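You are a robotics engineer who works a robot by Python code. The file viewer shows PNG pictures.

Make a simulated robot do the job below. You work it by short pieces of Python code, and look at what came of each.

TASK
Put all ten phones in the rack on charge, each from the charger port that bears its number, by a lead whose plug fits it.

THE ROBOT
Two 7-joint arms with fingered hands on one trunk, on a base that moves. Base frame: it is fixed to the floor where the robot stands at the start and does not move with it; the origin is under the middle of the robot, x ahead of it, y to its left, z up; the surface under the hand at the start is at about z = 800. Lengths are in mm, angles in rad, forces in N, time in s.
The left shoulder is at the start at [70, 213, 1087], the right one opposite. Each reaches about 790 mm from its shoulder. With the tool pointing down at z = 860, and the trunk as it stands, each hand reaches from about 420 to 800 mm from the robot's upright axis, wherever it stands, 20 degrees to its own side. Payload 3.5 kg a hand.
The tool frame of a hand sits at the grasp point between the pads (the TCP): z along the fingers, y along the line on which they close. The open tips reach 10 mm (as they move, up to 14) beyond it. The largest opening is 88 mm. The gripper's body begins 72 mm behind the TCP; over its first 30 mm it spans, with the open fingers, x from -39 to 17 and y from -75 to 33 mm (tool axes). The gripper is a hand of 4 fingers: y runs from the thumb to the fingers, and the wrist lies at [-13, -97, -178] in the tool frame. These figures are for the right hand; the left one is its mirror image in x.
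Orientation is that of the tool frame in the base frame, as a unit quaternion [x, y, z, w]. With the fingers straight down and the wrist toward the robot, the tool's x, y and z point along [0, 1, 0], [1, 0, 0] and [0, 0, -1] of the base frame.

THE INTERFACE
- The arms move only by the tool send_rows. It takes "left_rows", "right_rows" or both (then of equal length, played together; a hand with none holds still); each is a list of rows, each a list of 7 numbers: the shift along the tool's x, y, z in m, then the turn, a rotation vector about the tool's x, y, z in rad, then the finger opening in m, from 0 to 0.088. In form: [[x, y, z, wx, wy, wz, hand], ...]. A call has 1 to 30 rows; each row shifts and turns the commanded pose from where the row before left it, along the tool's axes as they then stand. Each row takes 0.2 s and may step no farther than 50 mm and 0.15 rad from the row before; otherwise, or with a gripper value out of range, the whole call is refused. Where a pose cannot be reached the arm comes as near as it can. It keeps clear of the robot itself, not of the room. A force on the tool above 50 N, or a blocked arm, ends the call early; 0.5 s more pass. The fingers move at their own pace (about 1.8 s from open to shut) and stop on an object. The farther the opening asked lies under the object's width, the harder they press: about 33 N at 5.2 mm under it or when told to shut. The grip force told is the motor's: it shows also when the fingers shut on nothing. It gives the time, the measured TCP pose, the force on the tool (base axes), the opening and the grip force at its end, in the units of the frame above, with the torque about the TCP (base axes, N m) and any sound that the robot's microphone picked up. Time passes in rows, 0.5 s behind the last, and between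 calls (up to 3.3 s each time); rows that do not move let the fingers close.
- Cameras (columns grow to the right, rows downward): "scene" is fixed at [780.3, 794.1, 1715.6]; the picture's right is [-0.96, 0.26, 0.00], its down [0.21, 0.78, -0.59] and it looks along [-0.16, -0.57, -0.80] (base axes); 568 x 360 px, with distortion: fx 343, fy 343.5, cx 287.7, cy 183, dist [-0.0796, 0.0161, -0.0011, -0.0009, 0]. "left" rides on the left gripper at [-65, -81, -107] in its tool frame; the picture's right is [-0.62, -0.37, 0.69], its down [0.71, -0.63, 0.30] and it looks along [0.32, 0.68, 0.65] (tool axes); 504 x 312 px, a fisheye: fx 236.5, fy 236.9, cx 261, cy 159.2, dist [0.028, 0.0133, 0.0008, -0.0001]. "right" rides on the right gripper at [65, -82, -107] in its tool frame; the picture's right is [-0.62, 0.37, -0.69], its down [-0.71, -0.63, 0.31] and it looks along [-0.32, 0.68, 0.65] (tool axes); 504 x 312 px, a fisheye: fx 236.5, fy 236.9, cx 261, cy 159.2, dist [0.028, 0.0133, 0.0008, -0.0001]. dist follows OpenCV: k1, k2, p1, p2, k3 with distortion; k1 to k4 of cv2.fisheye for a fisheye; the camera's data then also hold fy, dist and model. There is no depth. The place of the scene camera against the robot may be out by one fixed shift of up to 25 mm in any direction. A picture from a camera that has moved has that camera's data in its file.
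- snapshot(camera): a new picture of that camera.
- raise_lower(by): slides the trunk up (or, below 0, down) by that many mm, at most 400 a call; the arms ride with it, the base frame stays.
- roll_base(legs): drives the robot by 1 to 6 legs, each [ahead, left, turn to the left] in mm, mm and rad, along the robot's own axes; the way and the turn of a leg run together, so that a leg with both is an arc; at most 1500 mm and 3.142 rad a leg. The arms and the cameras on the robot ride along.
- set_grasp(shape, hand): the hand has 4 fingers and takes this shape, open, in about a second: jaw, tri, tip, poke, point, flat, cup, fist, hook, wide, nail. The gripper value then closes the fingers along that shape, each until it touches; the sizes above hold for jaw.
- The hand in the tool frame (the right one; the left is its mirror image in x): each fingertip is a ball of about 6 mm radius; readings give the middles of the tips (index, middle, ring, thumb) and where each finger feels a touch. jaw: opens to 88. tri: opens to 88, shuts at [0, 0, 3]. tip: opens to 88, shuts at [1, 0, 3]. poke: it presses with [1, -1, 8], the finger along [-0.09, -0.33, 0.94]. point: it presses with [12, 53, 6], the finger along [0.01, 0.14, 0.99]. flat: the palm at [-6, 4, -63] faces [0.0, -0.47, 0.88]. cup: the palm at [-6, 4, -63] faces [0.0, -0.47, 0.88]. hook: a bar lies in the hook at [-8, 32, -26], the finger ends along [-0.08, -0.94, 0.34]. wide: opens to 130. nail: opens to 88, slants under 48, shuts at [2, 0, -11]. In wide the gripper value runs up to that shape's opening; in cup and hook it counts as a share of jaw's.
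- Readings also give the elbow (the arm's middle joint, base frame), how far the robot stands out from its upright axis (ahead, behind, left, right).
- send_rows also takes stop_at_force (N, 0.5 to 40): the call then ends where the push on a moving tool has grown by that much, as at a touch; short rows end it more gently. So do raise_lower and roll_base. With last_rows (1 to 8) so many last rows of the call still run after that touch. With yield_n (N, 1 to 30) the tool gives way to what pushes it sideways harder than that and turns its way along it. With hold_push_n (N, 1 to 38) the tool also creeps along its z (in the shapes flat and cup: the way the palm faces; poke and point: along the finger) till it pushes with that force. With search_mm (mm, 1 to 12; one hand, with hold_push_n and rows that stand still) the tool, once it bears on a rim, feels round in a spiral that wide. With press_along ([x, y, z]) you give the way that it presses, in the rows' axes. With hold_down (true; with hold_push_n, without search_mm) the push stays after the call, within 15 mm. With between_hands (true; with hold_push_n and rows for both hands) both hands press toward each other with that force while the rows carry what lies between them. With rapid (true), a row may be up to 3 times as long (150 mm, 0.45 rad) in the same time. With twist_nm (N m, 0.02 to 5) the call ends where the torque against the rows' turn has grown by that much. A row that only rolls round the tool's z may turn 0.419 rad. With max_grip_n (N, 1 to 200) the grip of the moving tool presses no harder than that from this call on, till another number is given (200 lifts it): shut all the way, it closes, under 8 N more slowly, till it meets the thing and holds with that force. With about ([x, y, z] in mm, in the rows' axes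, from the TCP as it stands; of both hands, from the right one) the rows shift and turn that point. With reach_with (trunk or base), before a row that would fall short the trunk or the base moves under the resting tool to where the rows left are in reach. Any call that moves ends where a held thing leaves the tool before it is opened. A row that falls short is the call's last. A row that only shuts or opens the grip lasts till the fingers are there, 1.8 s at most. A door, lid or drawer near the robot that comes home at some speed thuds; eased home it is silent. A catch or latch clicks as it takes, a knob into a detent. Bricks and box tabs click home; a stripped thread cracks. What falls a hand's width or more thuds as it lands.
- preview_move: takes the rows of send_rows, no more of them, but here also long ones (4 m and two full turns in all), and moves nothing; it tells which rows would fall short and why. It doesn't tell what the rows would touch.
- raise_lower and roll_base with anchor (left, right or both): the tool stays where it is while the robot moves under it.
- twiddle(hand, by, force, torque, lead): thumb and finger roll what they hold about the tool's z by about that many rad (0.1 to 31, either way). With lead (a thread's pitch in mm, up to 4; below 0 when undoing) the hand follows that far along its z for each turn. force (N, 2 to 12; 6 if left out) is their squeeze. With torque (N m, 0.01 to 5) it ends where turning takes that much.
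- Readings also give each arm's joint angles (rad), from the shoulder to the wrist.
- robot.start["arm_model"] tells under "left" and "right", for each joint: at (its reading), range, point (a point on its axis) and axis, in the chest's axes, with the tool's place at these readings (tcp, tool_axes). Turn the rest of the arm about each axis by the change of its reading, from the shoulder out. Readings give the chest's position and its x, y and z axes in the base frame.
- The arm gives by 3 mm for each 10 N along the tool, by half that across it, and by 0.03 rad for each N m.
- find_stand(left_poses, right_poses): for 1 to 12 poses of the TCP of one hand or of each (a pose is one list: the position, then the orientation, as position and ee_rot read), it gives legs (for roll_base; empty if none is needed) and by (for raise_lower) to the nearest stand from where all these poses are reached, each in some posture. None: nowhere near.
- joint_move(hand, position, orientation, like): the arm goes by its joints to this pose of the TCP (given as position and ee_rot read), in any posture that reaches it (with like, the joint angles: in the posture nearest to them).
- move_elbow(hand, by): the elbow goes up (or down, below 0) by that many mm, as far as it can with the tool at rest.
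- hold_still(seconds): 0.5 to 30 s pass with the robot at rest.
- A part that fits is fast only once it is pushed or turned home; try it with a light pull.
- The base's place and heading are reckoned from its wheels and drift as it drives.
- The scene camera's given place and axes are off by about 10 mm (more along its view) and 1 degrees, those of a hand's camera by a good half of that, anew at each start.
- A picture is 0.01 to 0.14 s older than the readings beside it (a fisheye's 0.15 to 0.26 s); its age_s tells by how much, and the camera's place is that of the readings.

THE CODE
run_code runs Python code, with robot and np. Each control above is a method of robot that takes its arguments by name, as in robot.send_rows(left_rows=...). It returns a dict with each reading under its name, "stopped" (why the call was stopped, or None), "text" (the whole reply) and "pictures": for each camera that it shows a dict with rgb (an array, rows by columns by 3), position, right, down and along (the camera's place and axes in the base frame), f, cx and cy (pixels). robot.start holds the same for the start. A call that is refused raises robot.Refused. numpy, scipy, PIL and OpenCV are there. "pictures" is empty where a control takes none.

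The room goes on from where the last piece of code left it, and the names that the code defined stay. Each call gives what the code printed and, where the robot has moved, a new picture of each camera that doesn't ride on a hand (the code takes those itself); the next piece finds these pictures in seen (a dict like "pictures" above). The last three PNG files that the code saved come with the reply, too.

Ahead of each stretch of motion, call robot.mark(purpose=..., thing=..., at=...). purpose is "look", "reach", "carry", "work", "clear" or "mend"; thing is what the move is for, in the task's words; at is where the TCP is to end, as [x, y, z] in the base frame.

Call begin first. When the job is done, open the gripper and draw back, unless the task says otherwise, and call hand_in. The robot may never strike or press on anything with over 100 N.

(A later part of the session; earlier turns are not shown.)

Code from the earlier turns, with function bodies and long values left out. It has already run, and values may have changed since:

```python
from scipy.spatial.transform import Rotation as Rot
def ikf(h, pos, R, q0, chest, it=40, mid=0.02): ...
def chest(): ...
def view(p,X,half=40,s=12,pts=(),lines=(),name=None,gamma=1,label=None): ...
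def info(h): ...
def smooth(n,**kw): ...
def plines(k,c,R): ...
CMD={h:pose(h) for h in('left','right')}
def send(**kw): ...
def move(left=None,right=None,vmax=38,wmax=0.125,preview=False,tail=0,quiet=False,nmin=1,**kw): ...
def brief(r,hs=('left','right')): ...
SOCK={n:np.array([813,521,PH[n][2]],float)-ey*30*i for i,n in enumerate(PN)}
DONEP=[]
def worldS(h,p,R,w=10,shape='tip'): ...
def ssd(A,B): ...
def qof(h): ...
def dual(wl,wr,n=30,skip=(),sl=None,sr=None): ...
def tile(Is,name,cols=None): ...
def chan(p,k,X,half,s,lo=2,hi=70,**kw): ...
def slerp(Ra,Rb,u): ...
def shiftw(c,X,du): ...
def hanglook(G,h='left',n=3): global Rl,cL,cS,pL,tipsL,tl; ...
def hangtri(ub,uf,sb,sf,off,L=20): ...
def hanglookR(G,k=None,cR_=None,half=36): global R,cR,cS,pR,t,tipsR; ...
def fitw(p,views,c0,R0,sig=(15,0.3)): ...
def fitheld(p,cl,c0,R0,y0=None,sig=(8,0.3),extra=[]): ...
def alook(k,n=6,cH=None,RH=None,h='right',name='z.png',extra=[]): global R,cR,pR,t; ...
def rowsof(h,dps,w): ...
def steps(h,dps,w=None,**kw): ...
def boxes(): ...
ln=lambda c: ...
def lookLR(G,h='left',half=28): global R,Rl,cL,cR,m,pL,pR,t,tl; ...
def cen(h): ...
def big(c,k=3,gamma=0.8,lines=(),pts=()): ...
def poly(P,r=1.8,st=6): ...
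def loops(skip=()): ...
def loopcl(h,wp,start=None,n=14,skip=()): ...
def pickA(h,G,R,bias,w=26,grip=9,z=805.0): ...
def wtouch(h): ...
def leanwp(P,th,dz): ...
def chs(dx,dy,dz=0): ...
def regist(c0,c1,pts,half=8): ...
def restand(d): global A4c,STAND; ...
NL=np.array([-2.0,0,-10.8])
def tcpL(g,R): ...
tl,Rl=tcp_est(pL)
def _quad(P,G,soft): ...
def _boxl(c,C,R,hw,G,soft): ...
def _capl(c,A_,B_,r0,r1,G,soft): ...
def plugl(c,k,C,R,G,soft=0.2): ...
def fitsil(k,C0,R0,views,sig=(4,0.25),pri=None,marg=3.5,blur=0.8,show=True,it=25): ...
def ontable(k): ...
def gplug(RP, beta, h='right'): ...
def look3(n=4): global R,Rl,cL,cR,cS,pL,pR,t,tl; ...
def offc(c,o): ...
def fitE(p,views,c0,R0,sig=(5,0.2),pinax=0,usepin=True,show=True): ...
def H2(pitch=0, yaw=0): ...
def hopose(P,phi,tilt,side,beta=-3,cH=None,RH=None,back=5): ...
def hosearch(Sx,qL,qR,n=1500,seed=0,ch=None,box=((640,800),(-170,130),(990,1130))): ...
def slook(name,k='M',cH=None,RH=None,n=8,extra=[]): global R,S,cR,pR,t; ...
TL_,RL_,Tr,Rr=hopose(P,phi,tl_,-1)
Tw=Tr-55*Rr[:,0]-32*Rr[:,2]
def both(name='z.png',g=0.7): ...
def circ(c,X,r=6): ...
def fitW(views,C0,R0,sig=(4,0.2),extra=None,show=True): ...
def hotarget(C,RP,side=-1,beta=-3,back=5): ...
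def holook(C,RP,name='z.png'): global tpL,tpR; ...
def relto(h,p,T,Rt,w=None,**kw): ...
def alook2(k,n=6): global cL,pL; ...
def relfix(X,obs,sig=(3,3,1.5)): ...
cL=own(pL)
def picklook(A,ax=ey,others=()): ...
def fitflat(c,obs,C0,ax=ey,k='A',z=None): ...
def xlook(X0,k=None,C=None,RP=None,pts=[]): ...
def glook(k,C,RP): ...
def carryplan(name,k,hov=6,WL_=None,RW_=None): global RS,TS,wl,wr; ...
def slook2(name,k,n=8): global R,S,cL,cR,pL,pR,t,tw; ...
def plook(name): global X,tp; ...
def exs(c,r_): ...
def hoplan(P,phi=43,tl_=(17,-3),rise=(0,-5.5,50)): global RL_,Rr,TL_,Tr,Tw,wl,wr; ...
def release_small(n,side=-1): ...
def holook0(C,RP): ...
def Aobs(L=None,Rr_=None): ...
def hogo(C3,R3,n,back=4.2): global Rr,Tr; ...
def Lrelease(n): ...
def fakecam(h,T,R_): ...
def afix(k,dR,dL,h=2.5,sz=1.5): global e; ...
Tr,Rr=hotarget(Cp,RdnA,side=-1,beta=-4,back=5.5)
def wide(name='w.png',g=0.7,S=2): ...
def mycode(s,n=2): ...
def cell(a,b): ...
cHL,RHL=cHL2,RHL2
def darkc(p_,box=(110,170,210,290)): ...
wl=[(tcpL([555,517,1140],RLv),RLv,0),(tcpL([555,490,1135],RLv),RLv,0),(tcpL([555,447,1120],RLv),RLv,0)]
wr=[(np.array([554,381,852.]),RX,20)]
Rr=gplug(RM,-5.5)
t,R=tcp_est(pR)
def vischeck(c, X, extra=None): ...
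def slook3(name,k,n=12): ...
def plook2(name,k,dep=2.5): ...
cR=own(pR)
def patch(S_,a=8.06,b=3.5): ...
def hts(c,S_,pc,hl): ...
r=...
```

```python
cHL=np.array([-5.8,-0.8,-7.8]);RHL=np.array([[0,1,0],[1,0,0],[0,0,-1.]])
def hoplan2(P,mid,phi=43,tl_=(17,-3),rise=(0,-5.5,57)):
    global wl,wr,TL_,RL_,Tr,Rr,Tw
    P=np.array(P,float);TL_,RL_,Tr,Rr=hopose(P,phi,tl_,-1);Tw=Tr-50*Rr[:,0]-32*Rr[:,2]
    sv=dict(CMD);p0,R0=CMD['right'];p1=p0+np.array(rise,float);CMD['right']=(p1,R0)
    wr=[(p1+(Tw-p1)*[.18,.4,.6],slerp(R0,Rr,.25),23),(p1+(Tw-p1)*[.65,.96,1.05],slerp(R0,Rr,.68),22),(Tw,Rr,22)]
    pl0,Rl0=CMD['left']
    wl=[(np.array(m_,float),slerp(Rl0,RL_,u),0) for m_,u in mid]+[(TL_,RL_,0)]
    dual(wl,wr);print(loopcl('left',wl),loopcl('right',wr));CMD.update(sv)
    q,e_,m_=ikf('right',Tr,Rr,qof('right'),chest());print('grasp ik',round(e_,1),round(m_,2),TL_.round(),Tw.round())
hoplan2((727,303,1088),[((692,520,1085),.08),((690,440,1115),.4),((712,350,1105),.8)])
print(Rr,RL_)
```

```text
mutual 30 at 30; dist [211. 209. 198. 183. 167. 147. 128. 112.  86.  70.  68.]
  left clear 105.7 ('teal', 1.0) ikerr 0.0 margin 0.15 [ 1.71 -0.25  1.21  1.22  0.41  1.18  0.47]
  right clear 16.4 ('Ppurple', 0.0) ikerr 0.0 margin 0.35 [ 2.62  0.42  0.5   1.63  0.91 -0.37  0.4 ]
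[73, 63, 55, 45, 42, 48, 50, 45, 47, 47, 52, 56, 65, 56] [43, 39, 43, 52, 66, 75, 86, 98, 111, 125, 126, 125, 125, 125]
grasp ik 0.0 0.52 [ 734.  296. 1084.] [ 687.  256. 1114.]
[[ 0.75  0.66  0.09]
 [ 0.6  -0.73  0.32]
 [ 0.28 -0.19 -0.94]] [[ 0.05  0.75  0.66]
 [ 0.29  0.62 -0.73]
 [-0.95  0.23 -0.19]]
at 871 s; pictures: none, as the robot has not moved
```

```python
robot.mark(purpose='clear',thing='small plug in phone 4',at=(CMD['right'][0]+[0,-5.5,57]).round().tolist())
r=send(right_rows=rowsof('right',[[0.3,0,3.5],[0.3,0,3.5]],0)+rowsof('right',[[0.3,0,2],[0.3,0,2.5],[0.2,0,2.5]],20)+rowsof('right',[[0,-0.5,7],[0,-2,14],[0,-3,22]],23));brief(r,['right']);print(r.get('heard'))
look3(12);pR_pur=cR
if not r['stopped']:
    robot.mark(purpose='carry',thing='large plug of the lead for phone 4, to the right hand',at=TL_.round().tolist())
    r=smooth(18,left=wl,right=wr,tail=1);print(r.get('heard'));info('left')
look3(4);CA=tl+Rl@cHL;RA=Rl@RHL
holook0(CA,RA)
```

```text
t 872.7 stopped=None
 right p=[807.5, 364.6, 1005.4] F=[-0.9, 0.4, 0.2] w=23.8 g=0.1 q=[ 2.18  0.16  0.47  1.26  0.42 -0.18 -0.18]
None
t 877.5 stopped=None
 left p=[735.0, 294.7, 1081.9] F=[-0.2, -0.2, 0.3] w=11.7 g=7.1 q=[ 1.73 -0.25  1.22  1.24  0.45  1.18  0.51]
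   touch [[-2.1, 5.6, -8.3], None, None, [-2.3, -8.3, -11.4]]
 right p=[688.4, 254.2, 1113.4] F=[0.6, -0.2, -0.2] w=23.2 g=0.3 q=[ 2.63  0.42  0.51  1.64  0.92 -0.38  0.4 ]
  err left [ 0.8 -1.  -2.2] [0.5 0.1 0.1]
  err right [ 1.4 -1.9 -0.6] [0.1 0.5 0.1]
None
  tips [[-2.3, 11.2, -10.9], [-2.2, -13.3, -11.4]] mid [ 726.8  301.5 1086. ] touch [[-2.1, 5.6, -8.3], None, None, [-2.3, -8.3, -11.4]]
at 877 s; pictures: scene, z.png
```

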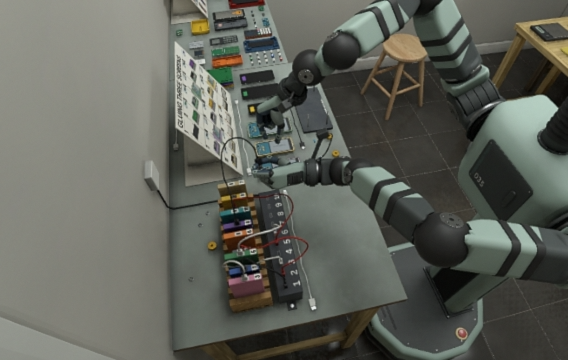

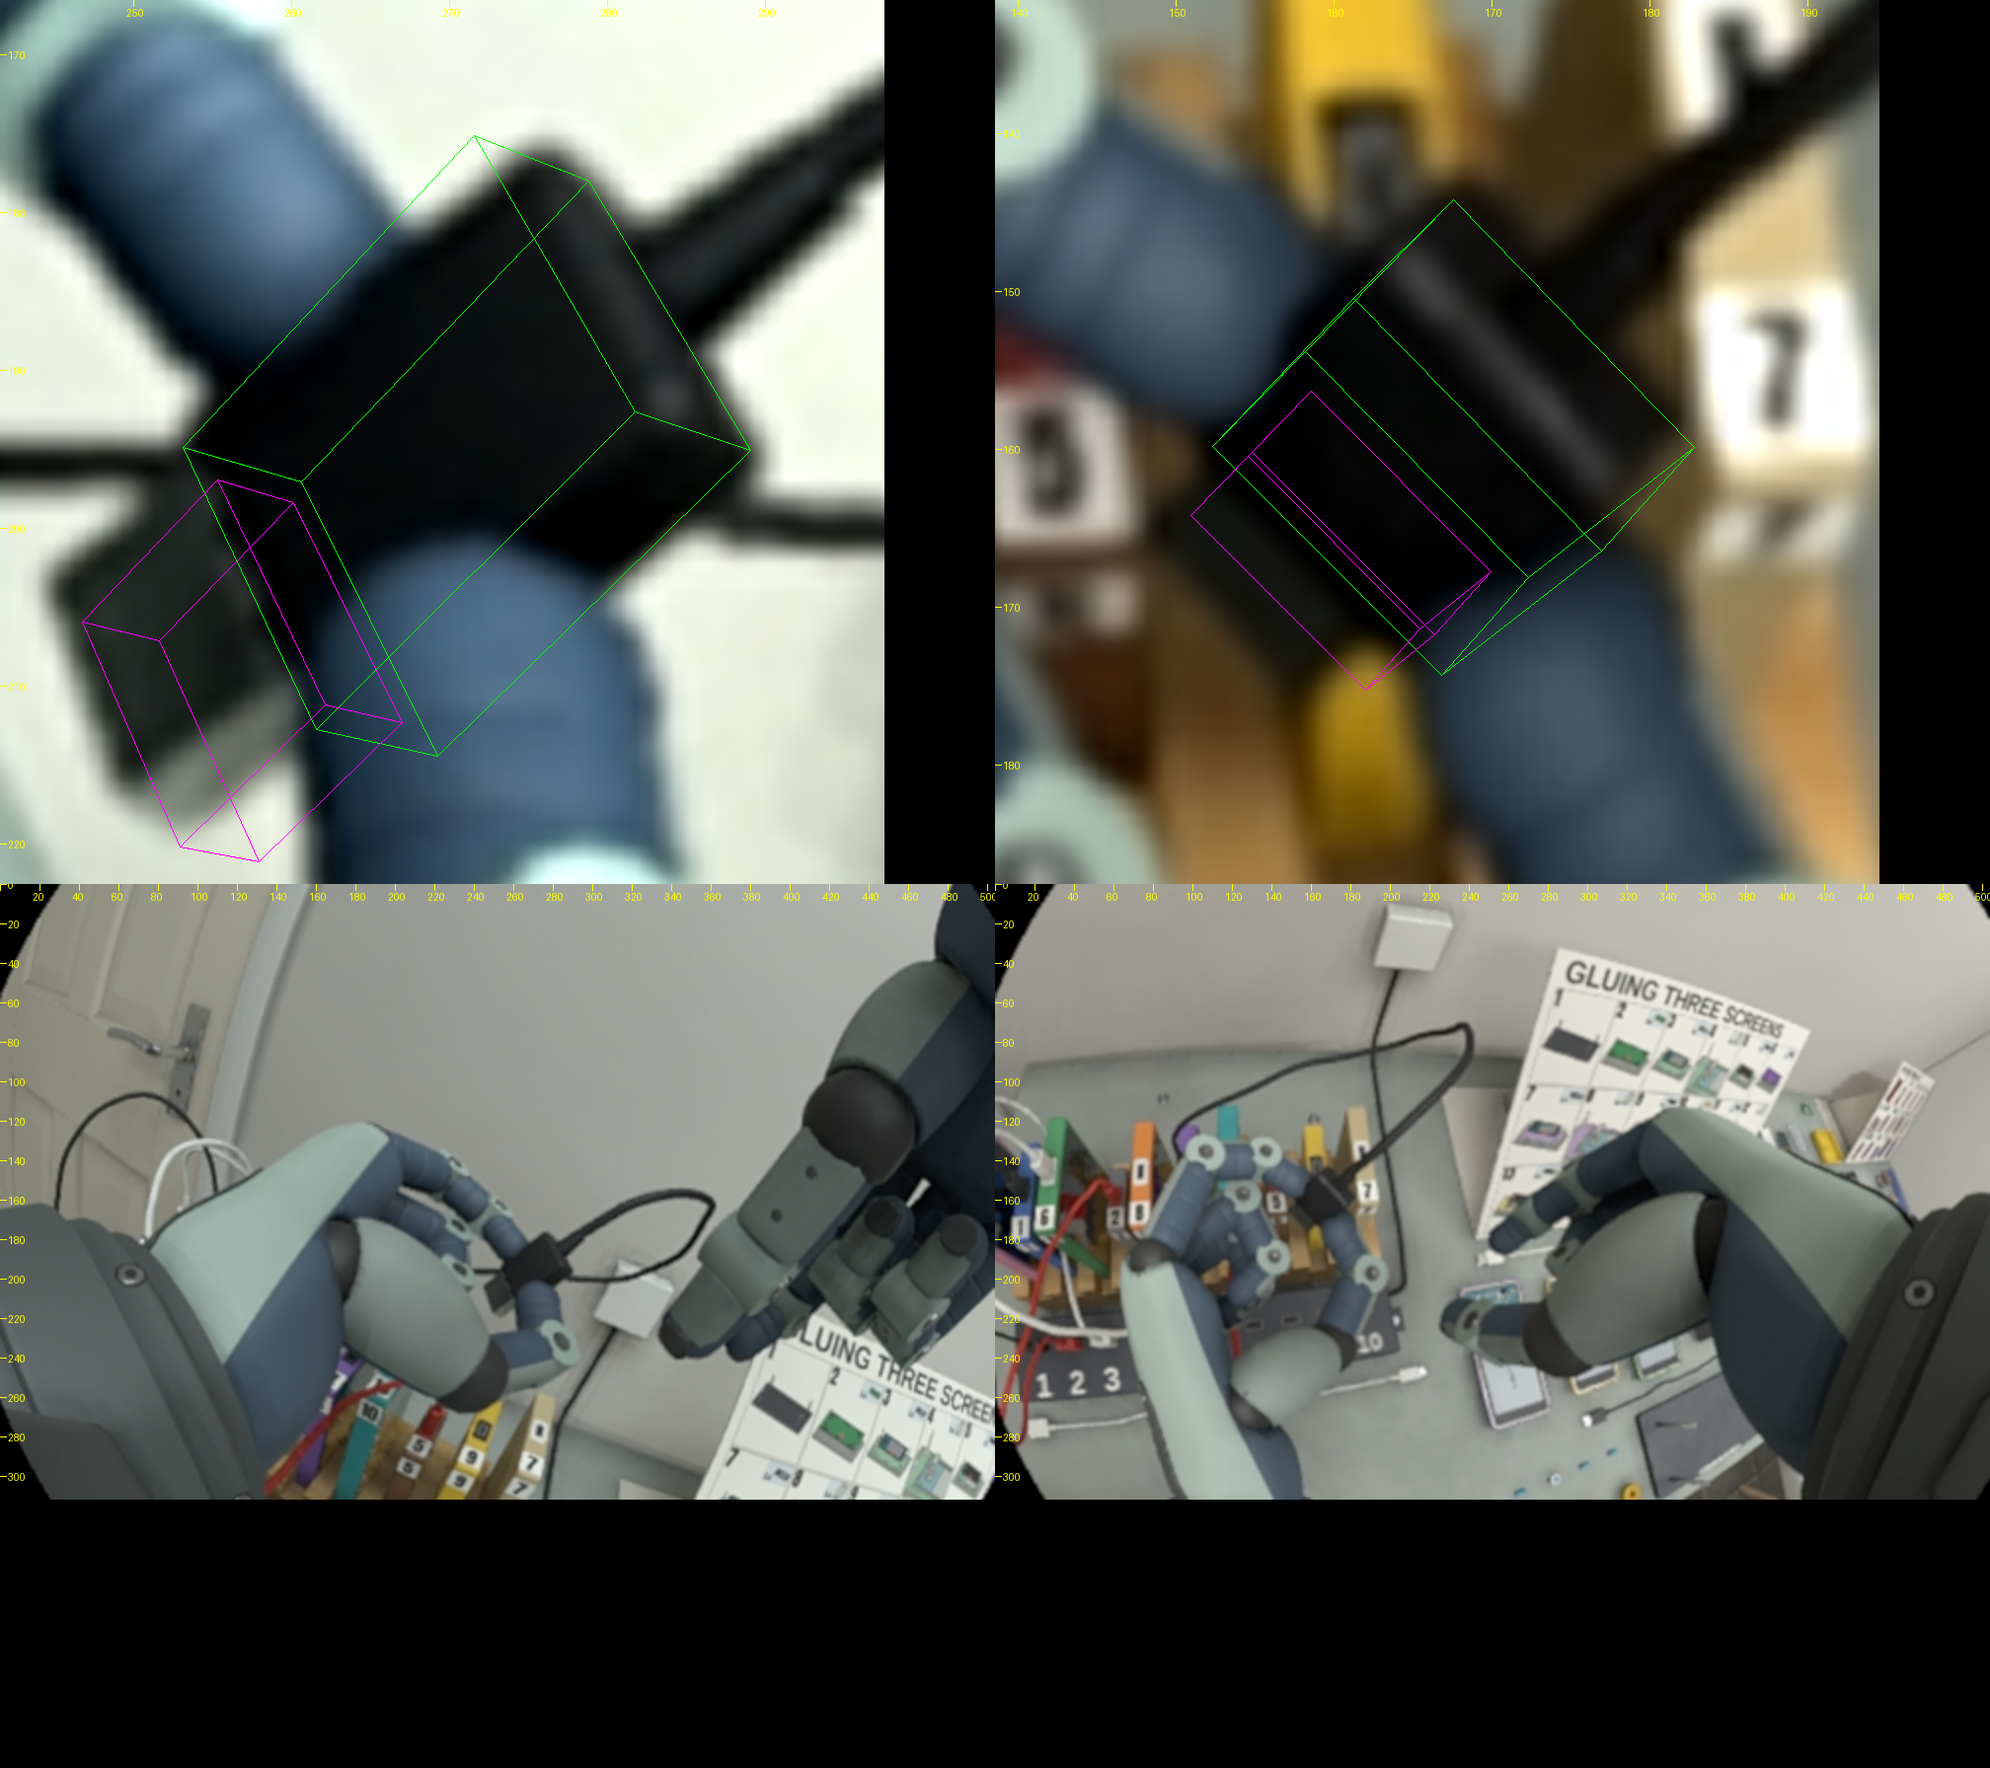

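```python
look3(10)
tile([view(cR,(166,160),24,19,gamma=0.45),chan(cR,(.3,.6,.1),(166,160),24,19,lo=1,hi=50),view(pR_pur,SOCK['purple']+[0,0,9],17,26,gamma=0.5),view(pR_pur,SOCK['blue']+[0,0,9],17,26,gamma=0.5)],'z.png',2)
```

```text
at 877 s; pictures: z.png
```

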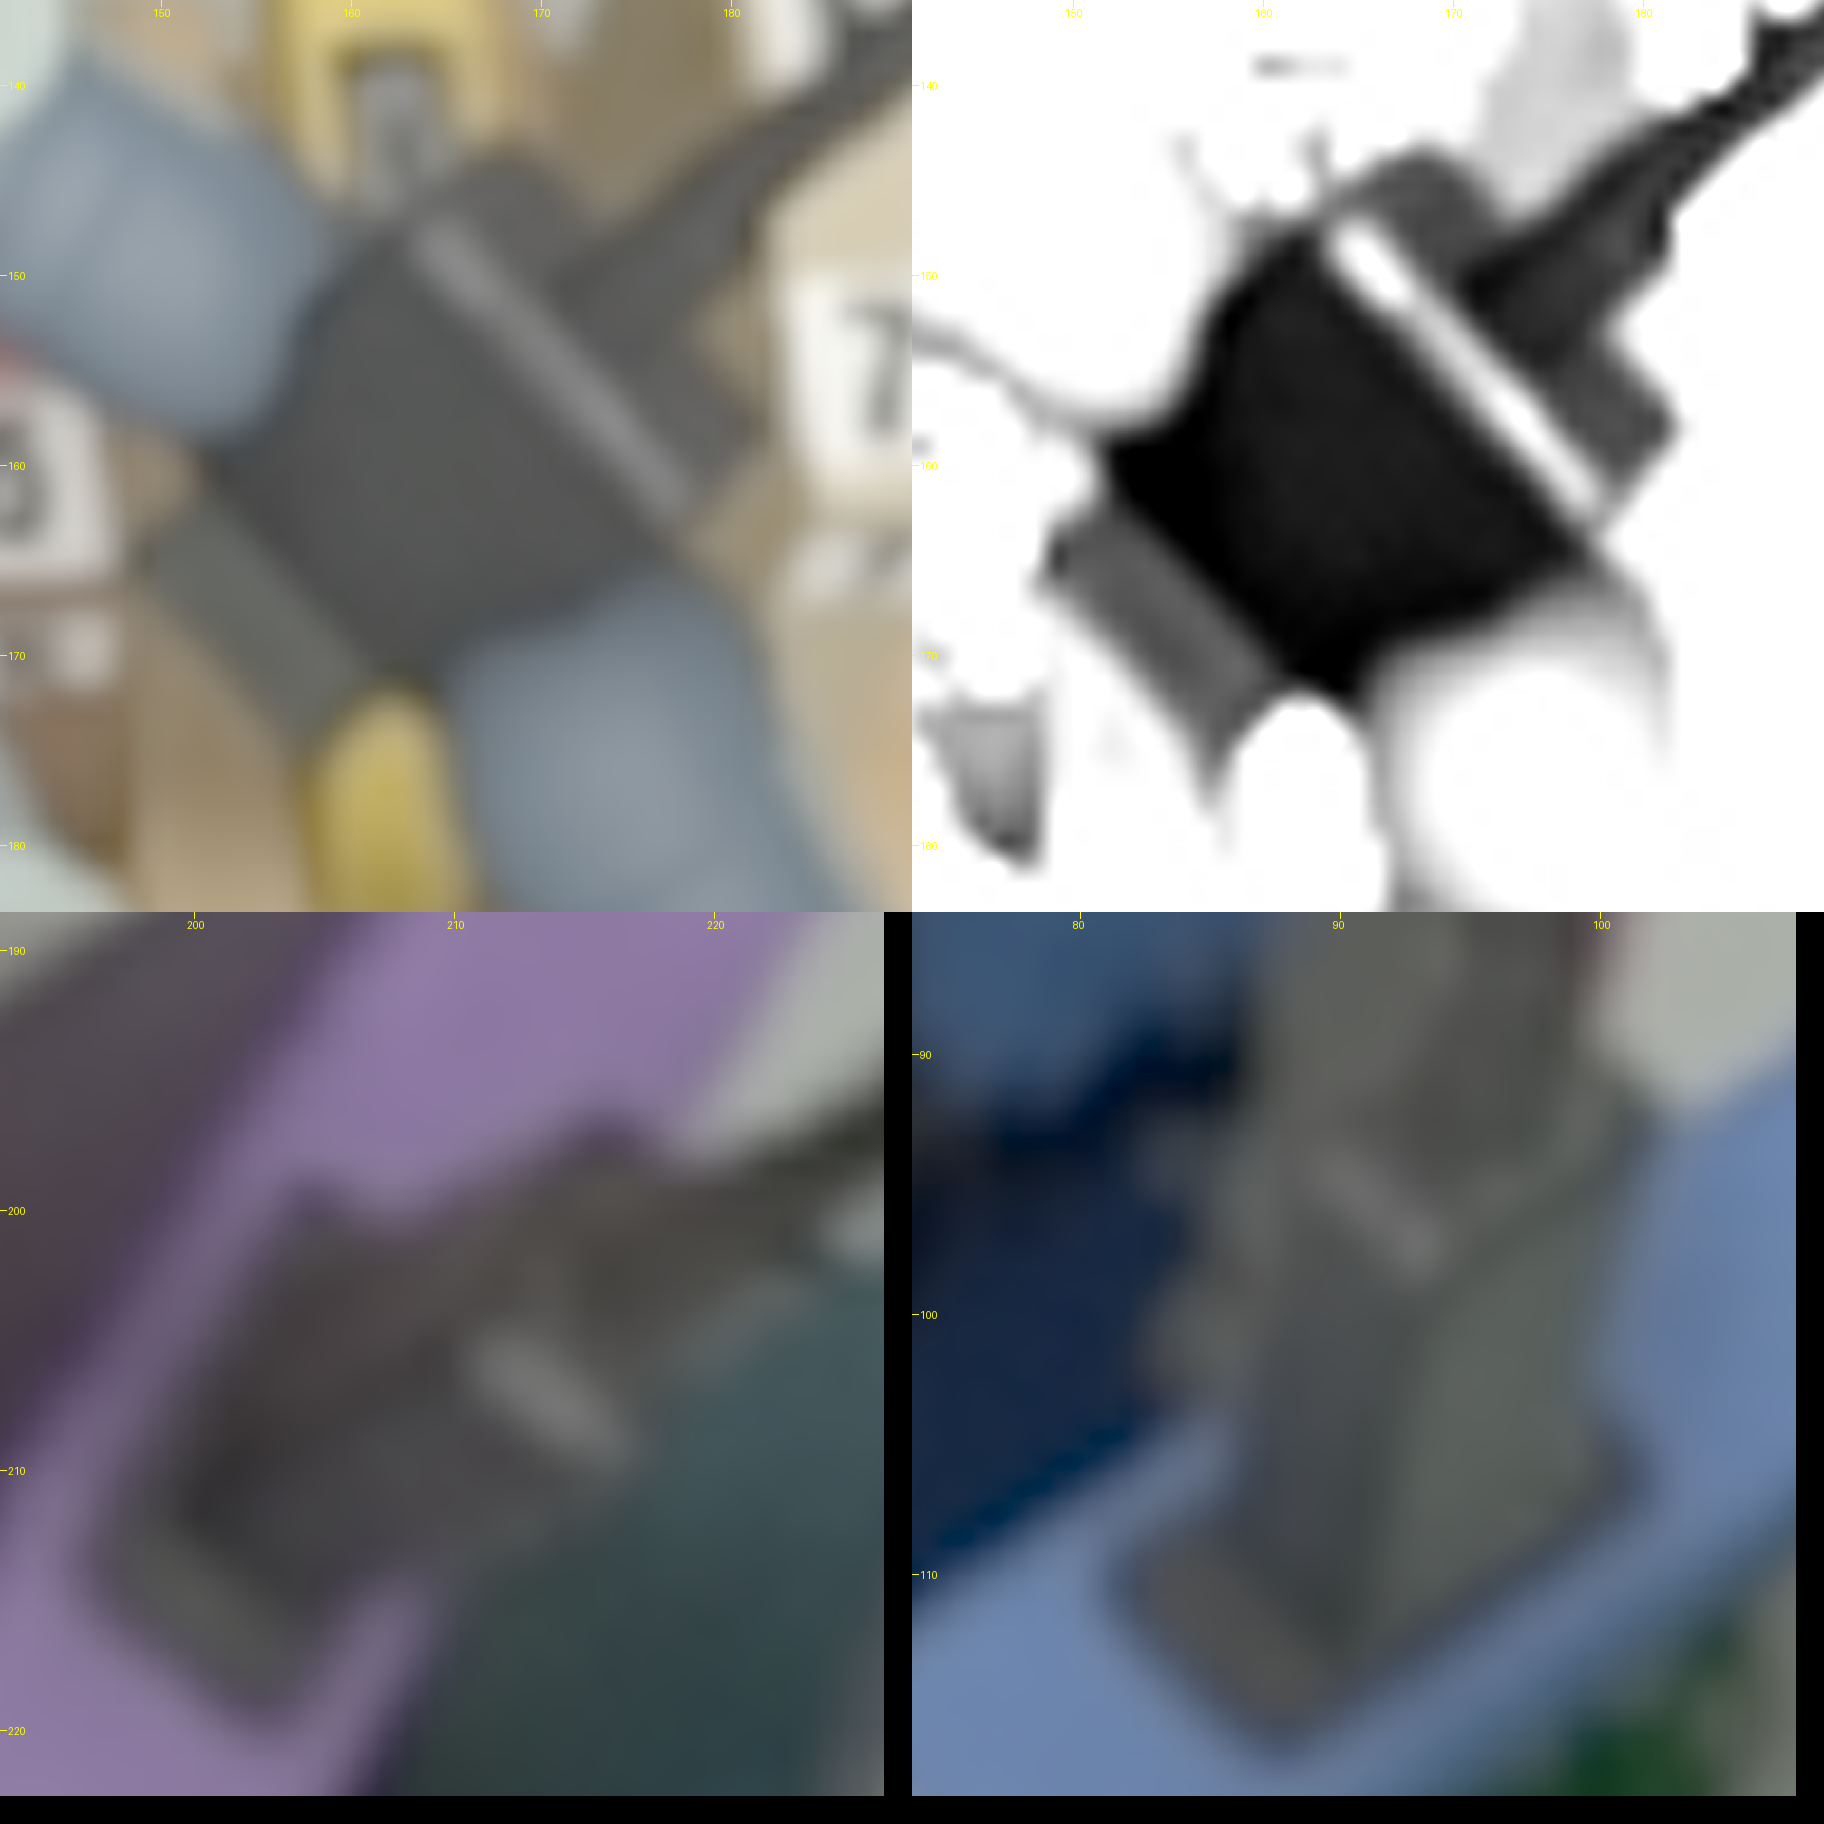

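```python
hts(pR_pur,SOCK['purple'],[((1,1),(204.3,198.3)),((-1,1),(195.5,213.5)),((-1,-1),(202.5,220.3))],np.array([213.8,207.2]))
hts(pR_pur,SOCK['blue'],[((-1,1),(80.8,109.8)),((-1,-1),(87.7,117.3)),((1,-1),(102.5,106.3))],np.array([91.7,96]))
ax_,ay_,az_=7.3,9.1,3.3
oL=Aobs({'+b+':(275.7,175),'-b+':(284,192.3),'-b-':(290.2,196),'+f+':(252.7,194.7),'+t+':(244.3,203),'-t+':(249.3,217),'-t-':(253.3,219.3)})
oR=Aobs({'+b-':(168.3,142.8),'+b+':(163.3,147),'-b+':(177.8,163),'-b-':(182.3,158),'+f+':(151,159.5),'-f+':(165,173.5),'+t+':(148,165.5),'-t+':(157.8,176)})
C3,R3=fitW([(cL,0.8,oL),(cR,0.4,oR)],CA,RA);print(R3.T@(tl+Rl@NL-C3))
def hogo(C3,R3,n,back=4.2,w=22):
    global Tr,Rr
    Tr,Rr=hotarget(C3,R3,back=back);off=(CMD['right'][0]-t)*0.5+[0,0,0.7]
    wr=[(Tr+off-18*Rr[:,0]-24*Rr[:,2],Rr,w),(Tr+off-2*Rr[:,0]-12*Rr[:,2],Rr,w),(Tr+off,Rr,w)]
    robot.mark(purpose='reach',thing='large plug of the lead for phone %d, in the left hand'%n,at=Tr.round().tolist())
    r=move(right=wr,nmin=8,tail=1);info('left');look3(6);holook(C3,R3)
Tr,Rr=hotarget(C3,R3,back=4.2);q,e_,m_=ikf('right',Tr,Rr,qof('right'),chest());print(e_,m_,ssd(worldS('right',Tr,Rr,22),worldS('left',tl,Rl,12,'nail')),np.degrees(Rot.from_matrix(Rr@CMD['right'][1].T).as_rotvec()))
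if e_<1: hogo(C3,R3,4)
```

```text
[-0.7  0.6] [ 0.4  0.5 -0.1  0.4 -0.3 -0.9] h [19.37] [-0.2 -0.3]
[ 1.5 -0.9] [ 0.7  0.8 -0.4 -0.6 -0.3 -0.2] h [19.2] [-0.4 -0.1]
res [-0.7  0.6  0.1  0.  -0.7  0.3  0.5 -1.9 -0.2  0.2  0.3  0.5  0.5  0.2  0.2 -0.4 -0.1  0.  -0.   0.   0.2 -0.   0.1 -0.4 -0.2  0.4 -0.5 -0.3  0.6  0.8] offs [ 0.5  0.1 -0.2 -0. ] 
 d(local) [ 0.8  0.2 -0.6] rot(local) [11.7  2.1 -0.7]
[-0.2   4.25  2.78]
1.8691461090676719e-13 0.5512396550577758 2.8623979504821158 [9.78 7.42 0.62]
t 879.6 stopped=None
 right p=[730.2, 296.4, 1095.1] F=[0.2, 0.2, -0.5] w=23.2 g=0.0 q=[ 2.42  0.32  0.55  1.3   0.85 -0.64  0.36]
  err right [ 1.2  0.  -0.6] [-0.   0.3  0.4]
  tips [[-2.3, 11.2, -10.9], [-2.2, -13.3, -11.4]] mid [ 727.2  301.5 1085.9] touch [[-2.1, 7.1, -9.5], None, None, [-2.1, -8.3, -11.5]]
R pinch in plug [ 0.2 -5.  -0.3]
at 880 s; pictures: scene, z.png
```

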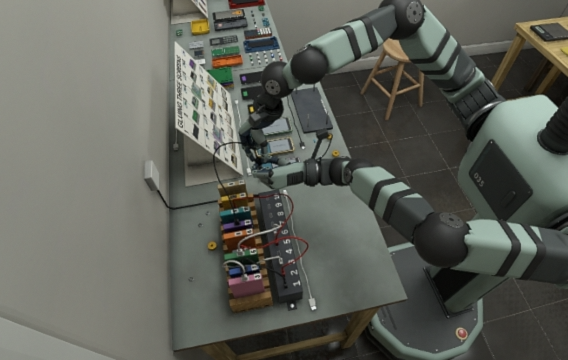

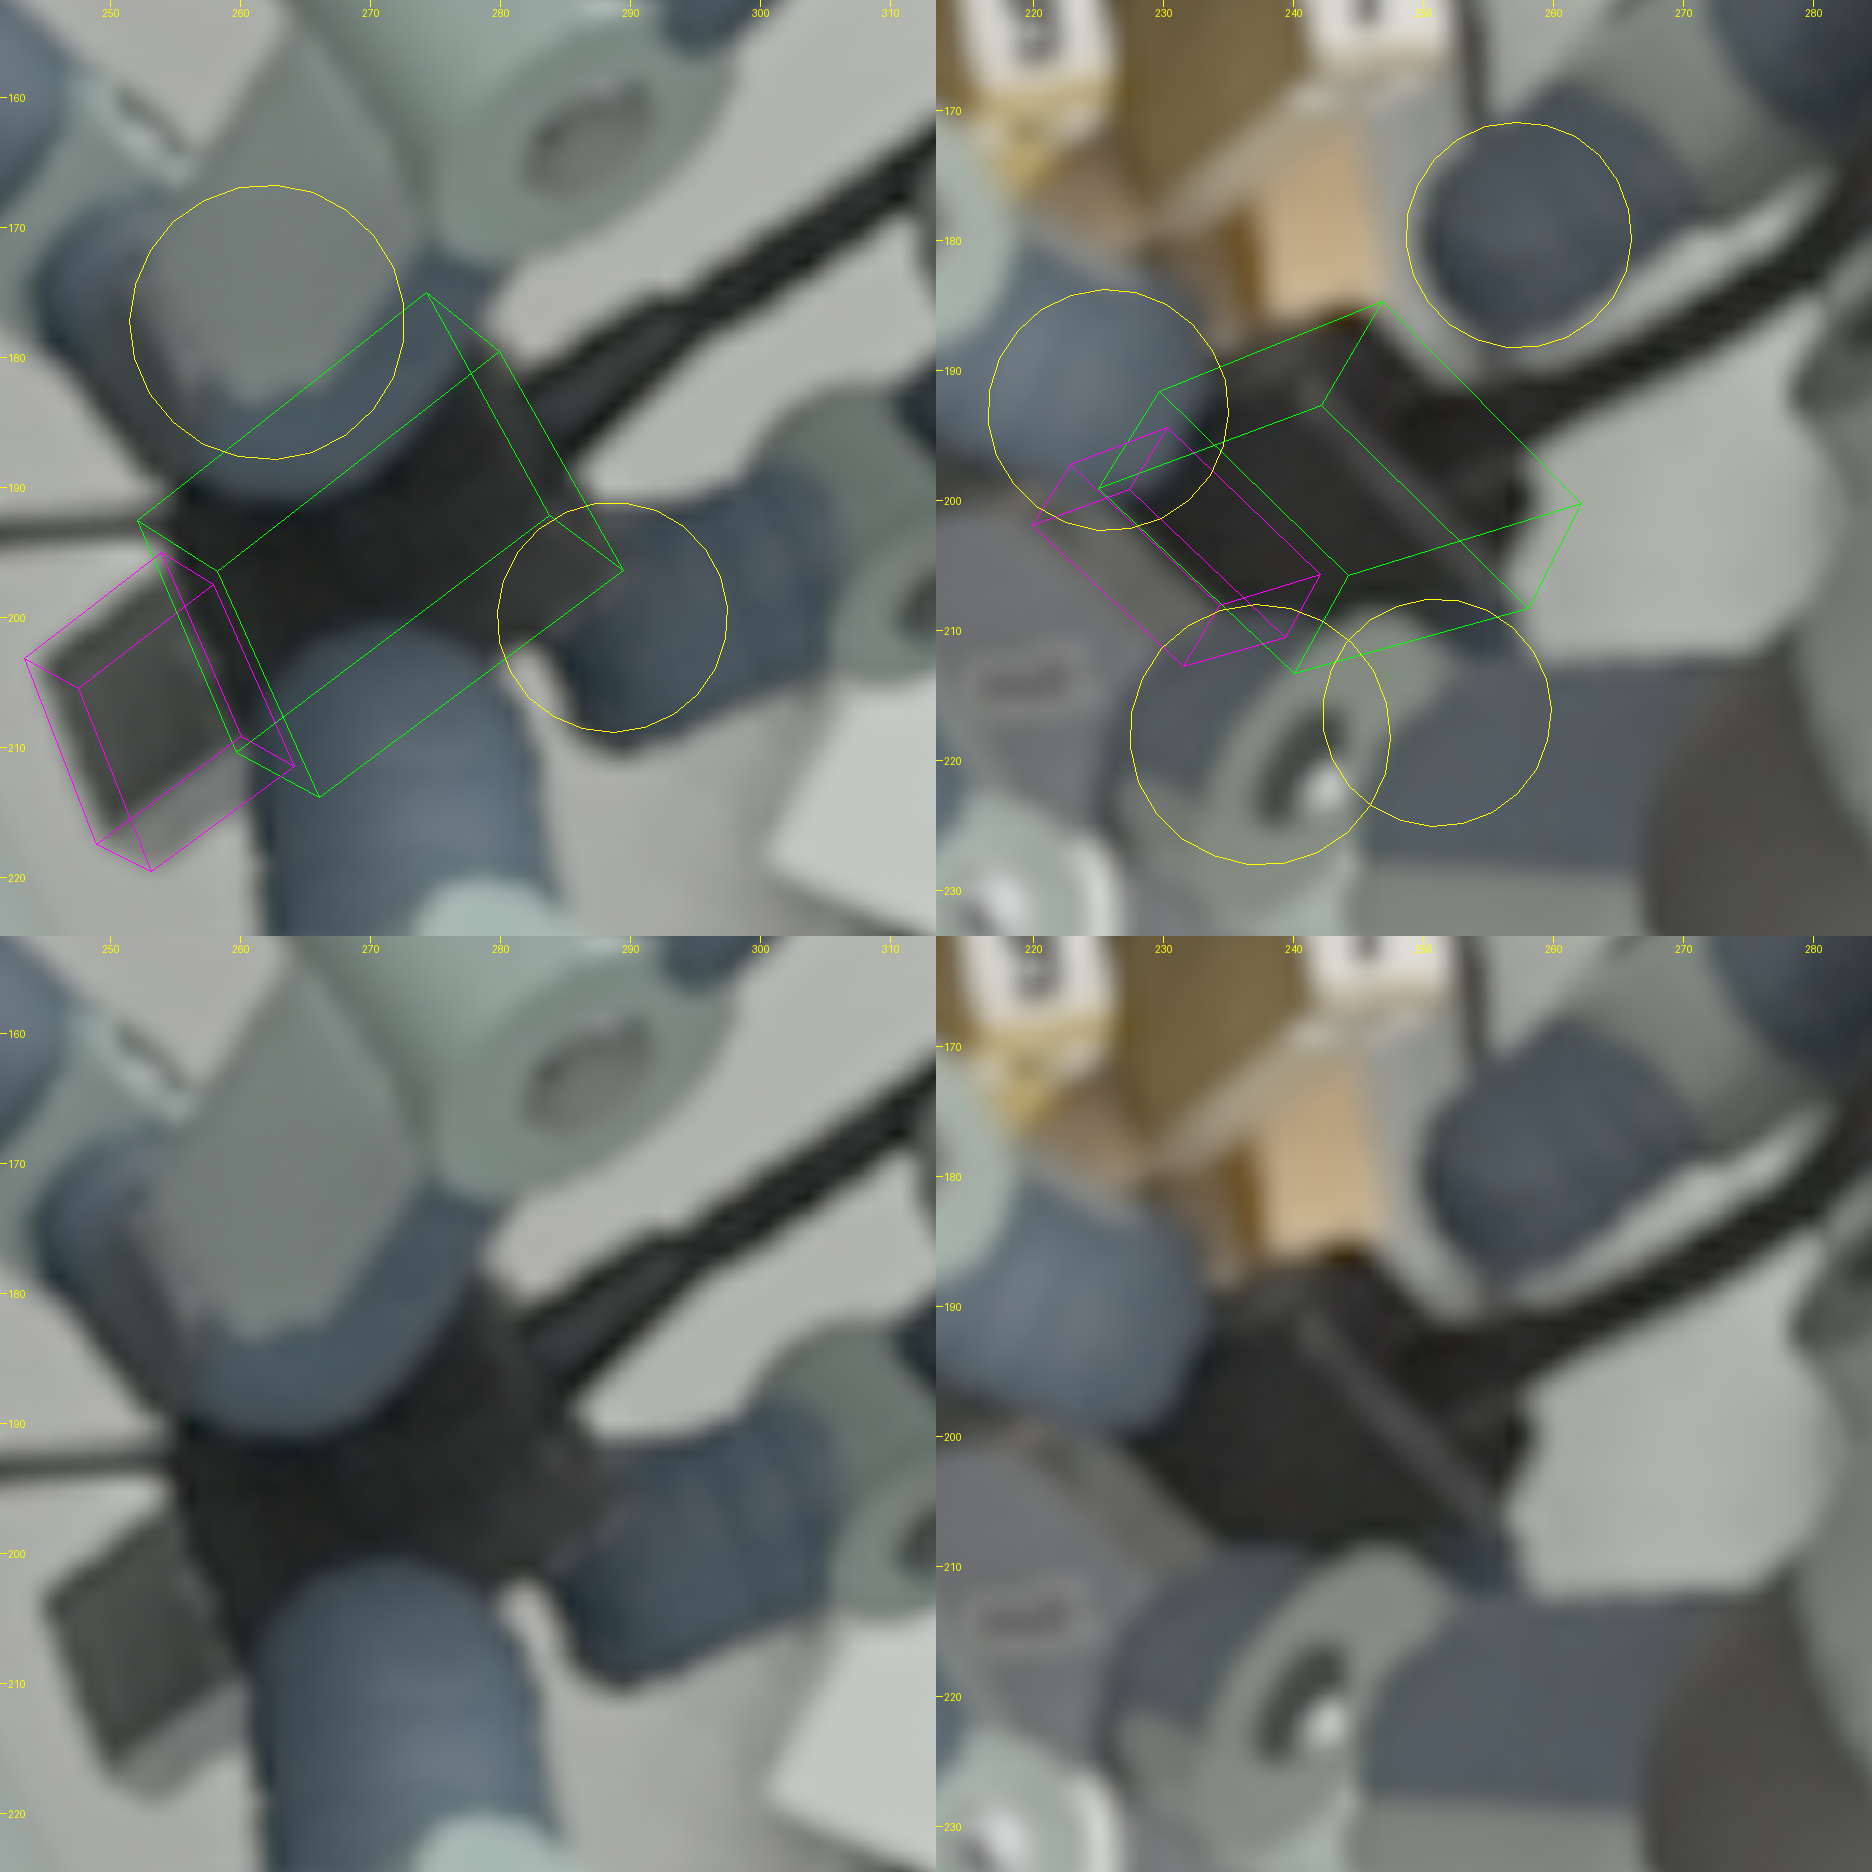

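```python
dv=Rr[:,2]*1.5+Rr[:,0]*0.5
r=send(right_rows=rowsof('right',[dv/2,dv/2],22)+rowsof('right',[dv*0],0),max_grip_n=10);brief(r,['right','left']);info('right');look3(6);holook(C3,R3)
```

```text
t 881.7 stopped=None
 right p=[730.3, 295.4, 1092.4] F=[0.1, -2.1, -0.3] w=0.2 g=9.9 q=[ 2.41  0.32  0.55  1.3   0.85 -0.64  0.37]
   touch [[3.4, 2.1, 4.6], None, None, [1.2, -4.8, 2.3]]
 left p=[735.6, 297.0, 1081.1] F=[-0.7, 1.0, -0.3] w=11.7 g=6.9 q=[ 1.73 -0.25  1.22  1.24  0.45  1.19  0.51]
   touch [[-1.2, 6.7, -8.0], None, None, [-3.2, -9.0, -10.7]]
  tips [[2.8, 6.2, 3.6], [0.5, -8.6, 2.3]] mid [ 730.7  298.6 1090.7] touch [[3.4, 2.1, 4.6], None, None, [1.2, -4.8, 2.3]]
R pinch in plug [ 0.9 -1.9 -0.5]
at 882 s; pictures: scene, z.png
```

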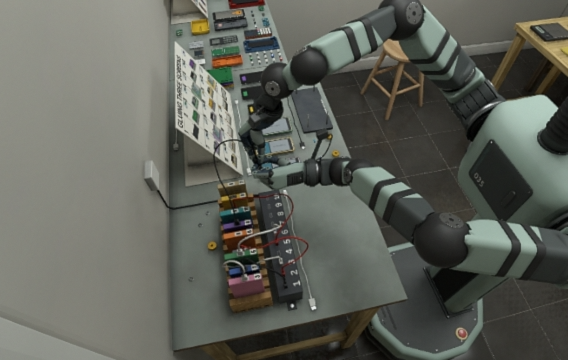

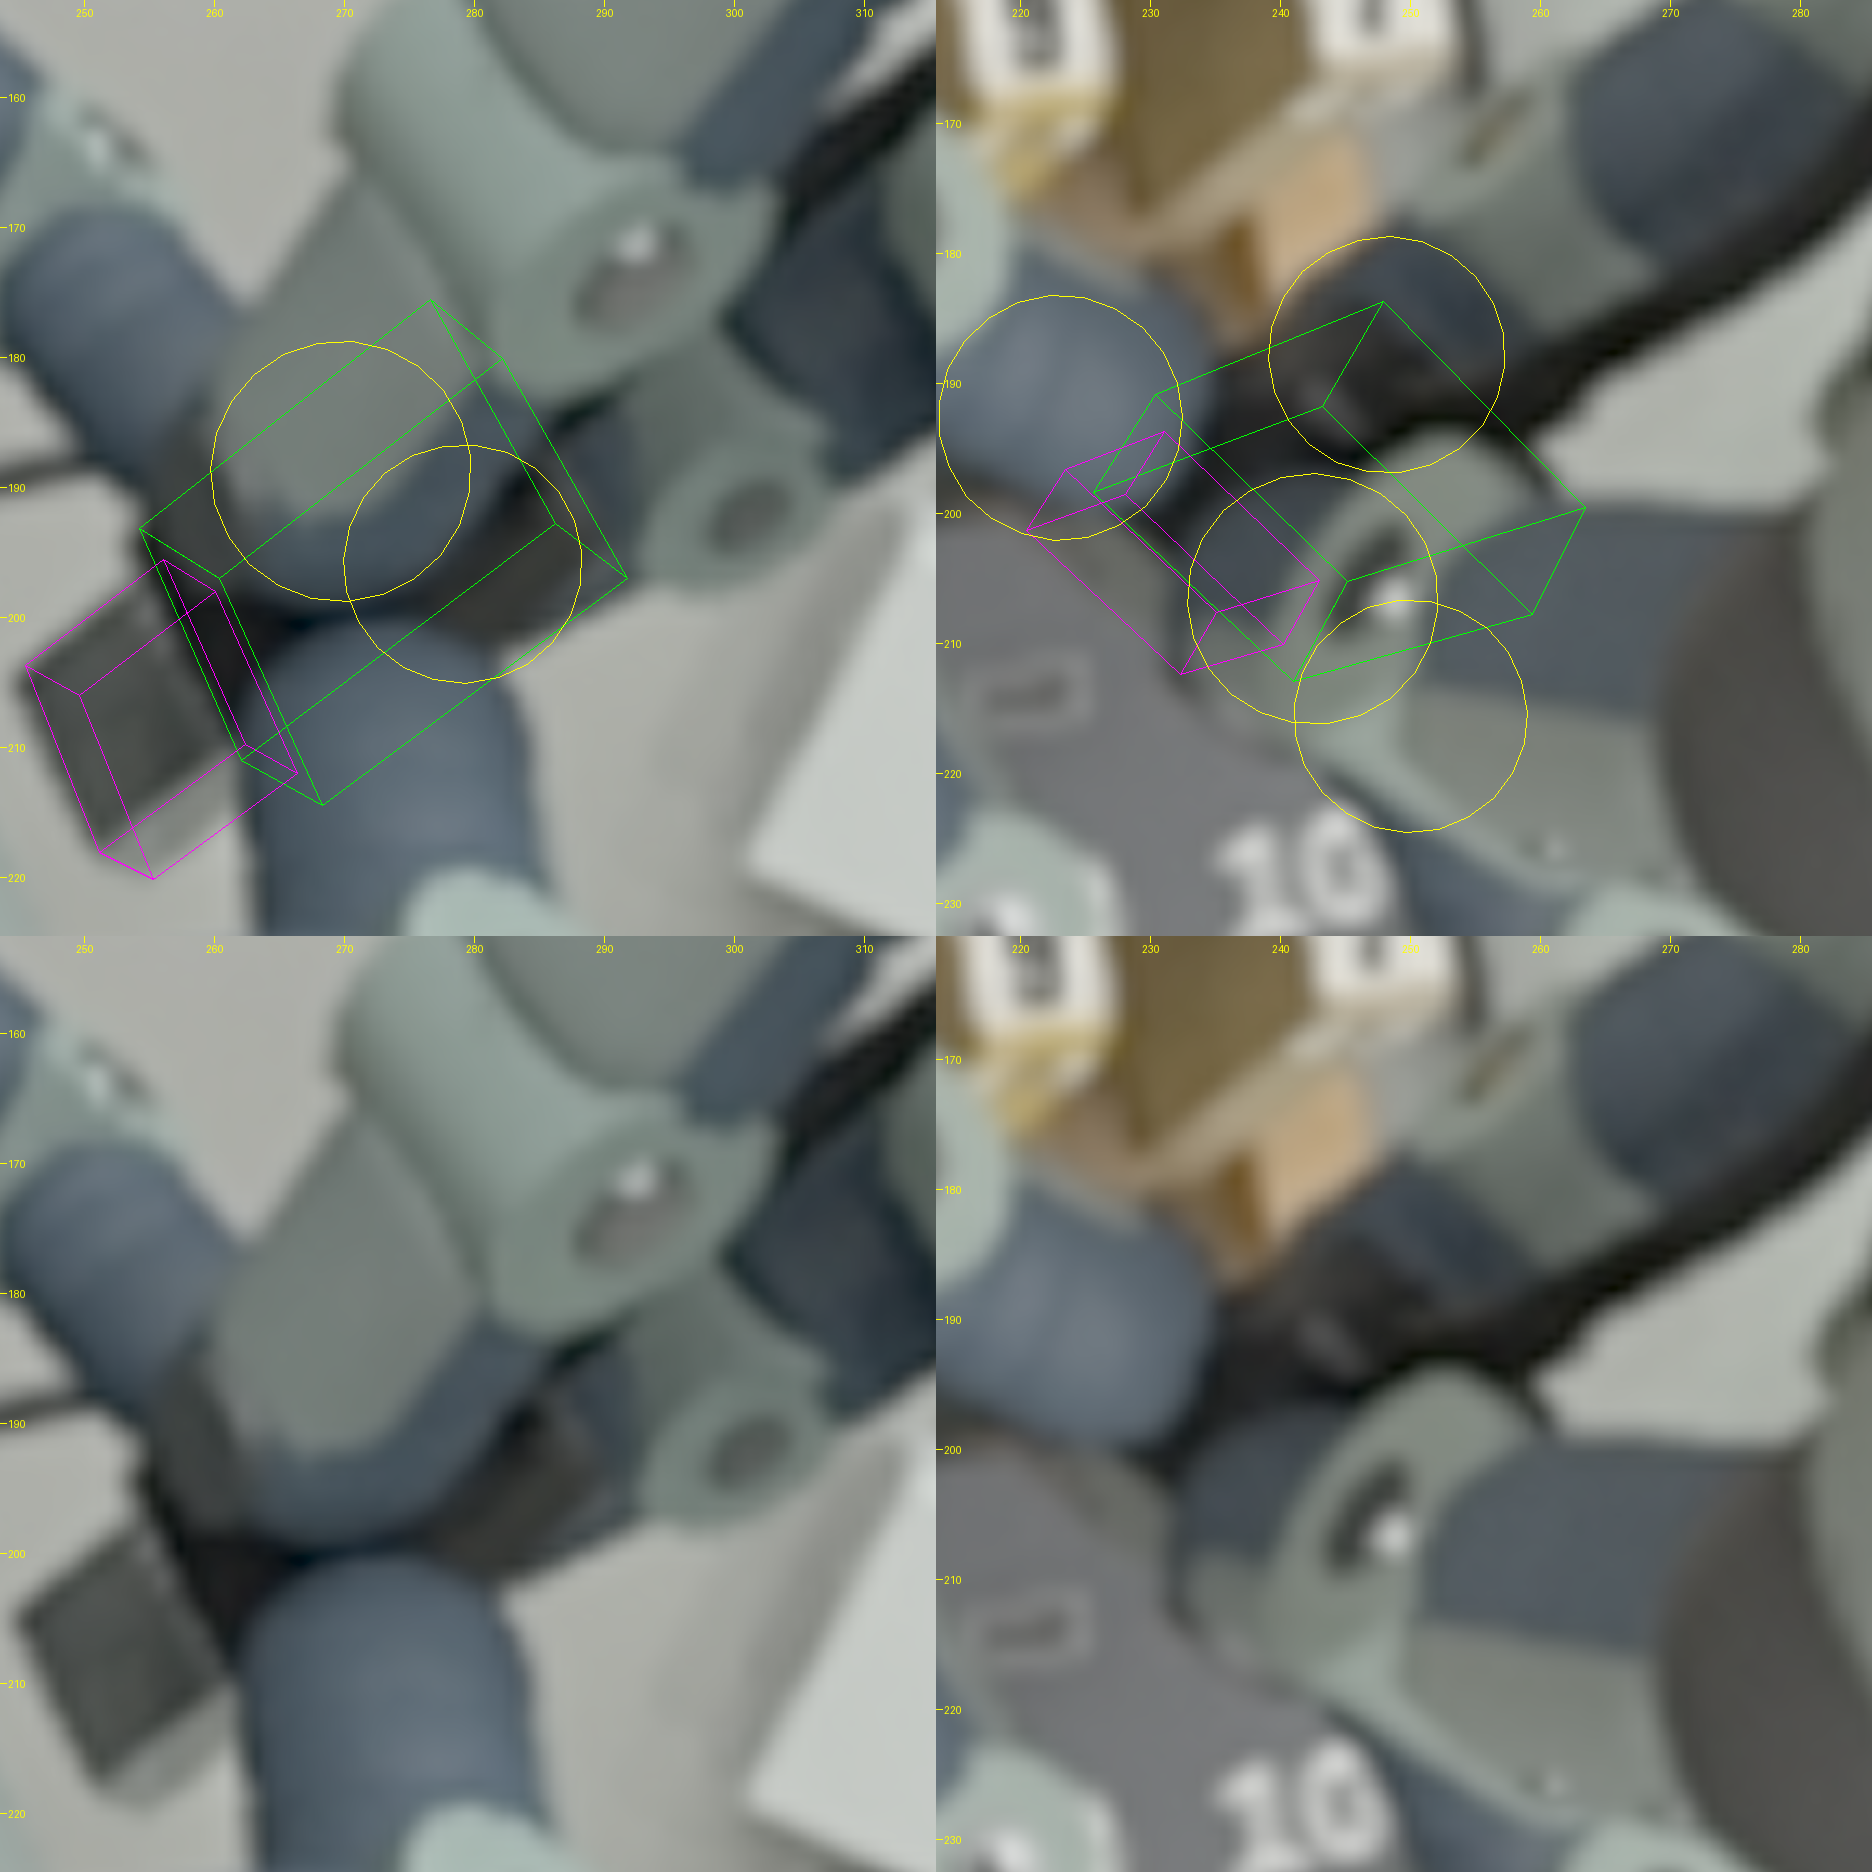

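```python
cHA=R.T@(C3+R3@[0.5,0.5,0]-t);RHA=R.T@R3
r=Lrelease(4);look3(8)
tile([view(cL,t+R@cHA,22,20,gamma=0.55,lines=plines('A',t+R@cHA,R@RHA)),view(cR,(238,198),26,17,gamma=0.5,lines=plines('A',t+R@cHA,R@RHA)),view(cL,t+R@cHA,22,20,gamma=0.55),view(cR,(238,198),26,17,gamma=0.5)],'z.png',2);wide()
```

```text
t 884.8 stopped=None
 right p=[730.4, 295.6, 1092.4] F=[-0.7, 0.6, -0.1] w=0.0 g=9.6 q=[ 2.41  0.32  0.55  1.3   0.85 -0.64  0.37]
   touch [[1.5, 2.5, 4.3], None, None, [-0.4, -5.3, 3.0]]
  tips [[1.7, 5.7, 3.9], [-0.7, -8.3, 2.0]] mid [ 729.9  298.2 1090.5] touch [[1.5, 2.5, 4.3], None, None, [-0.4, -5.3, 3.0]]
None
at 885 s; pictures: scene, z.png, w.png
```

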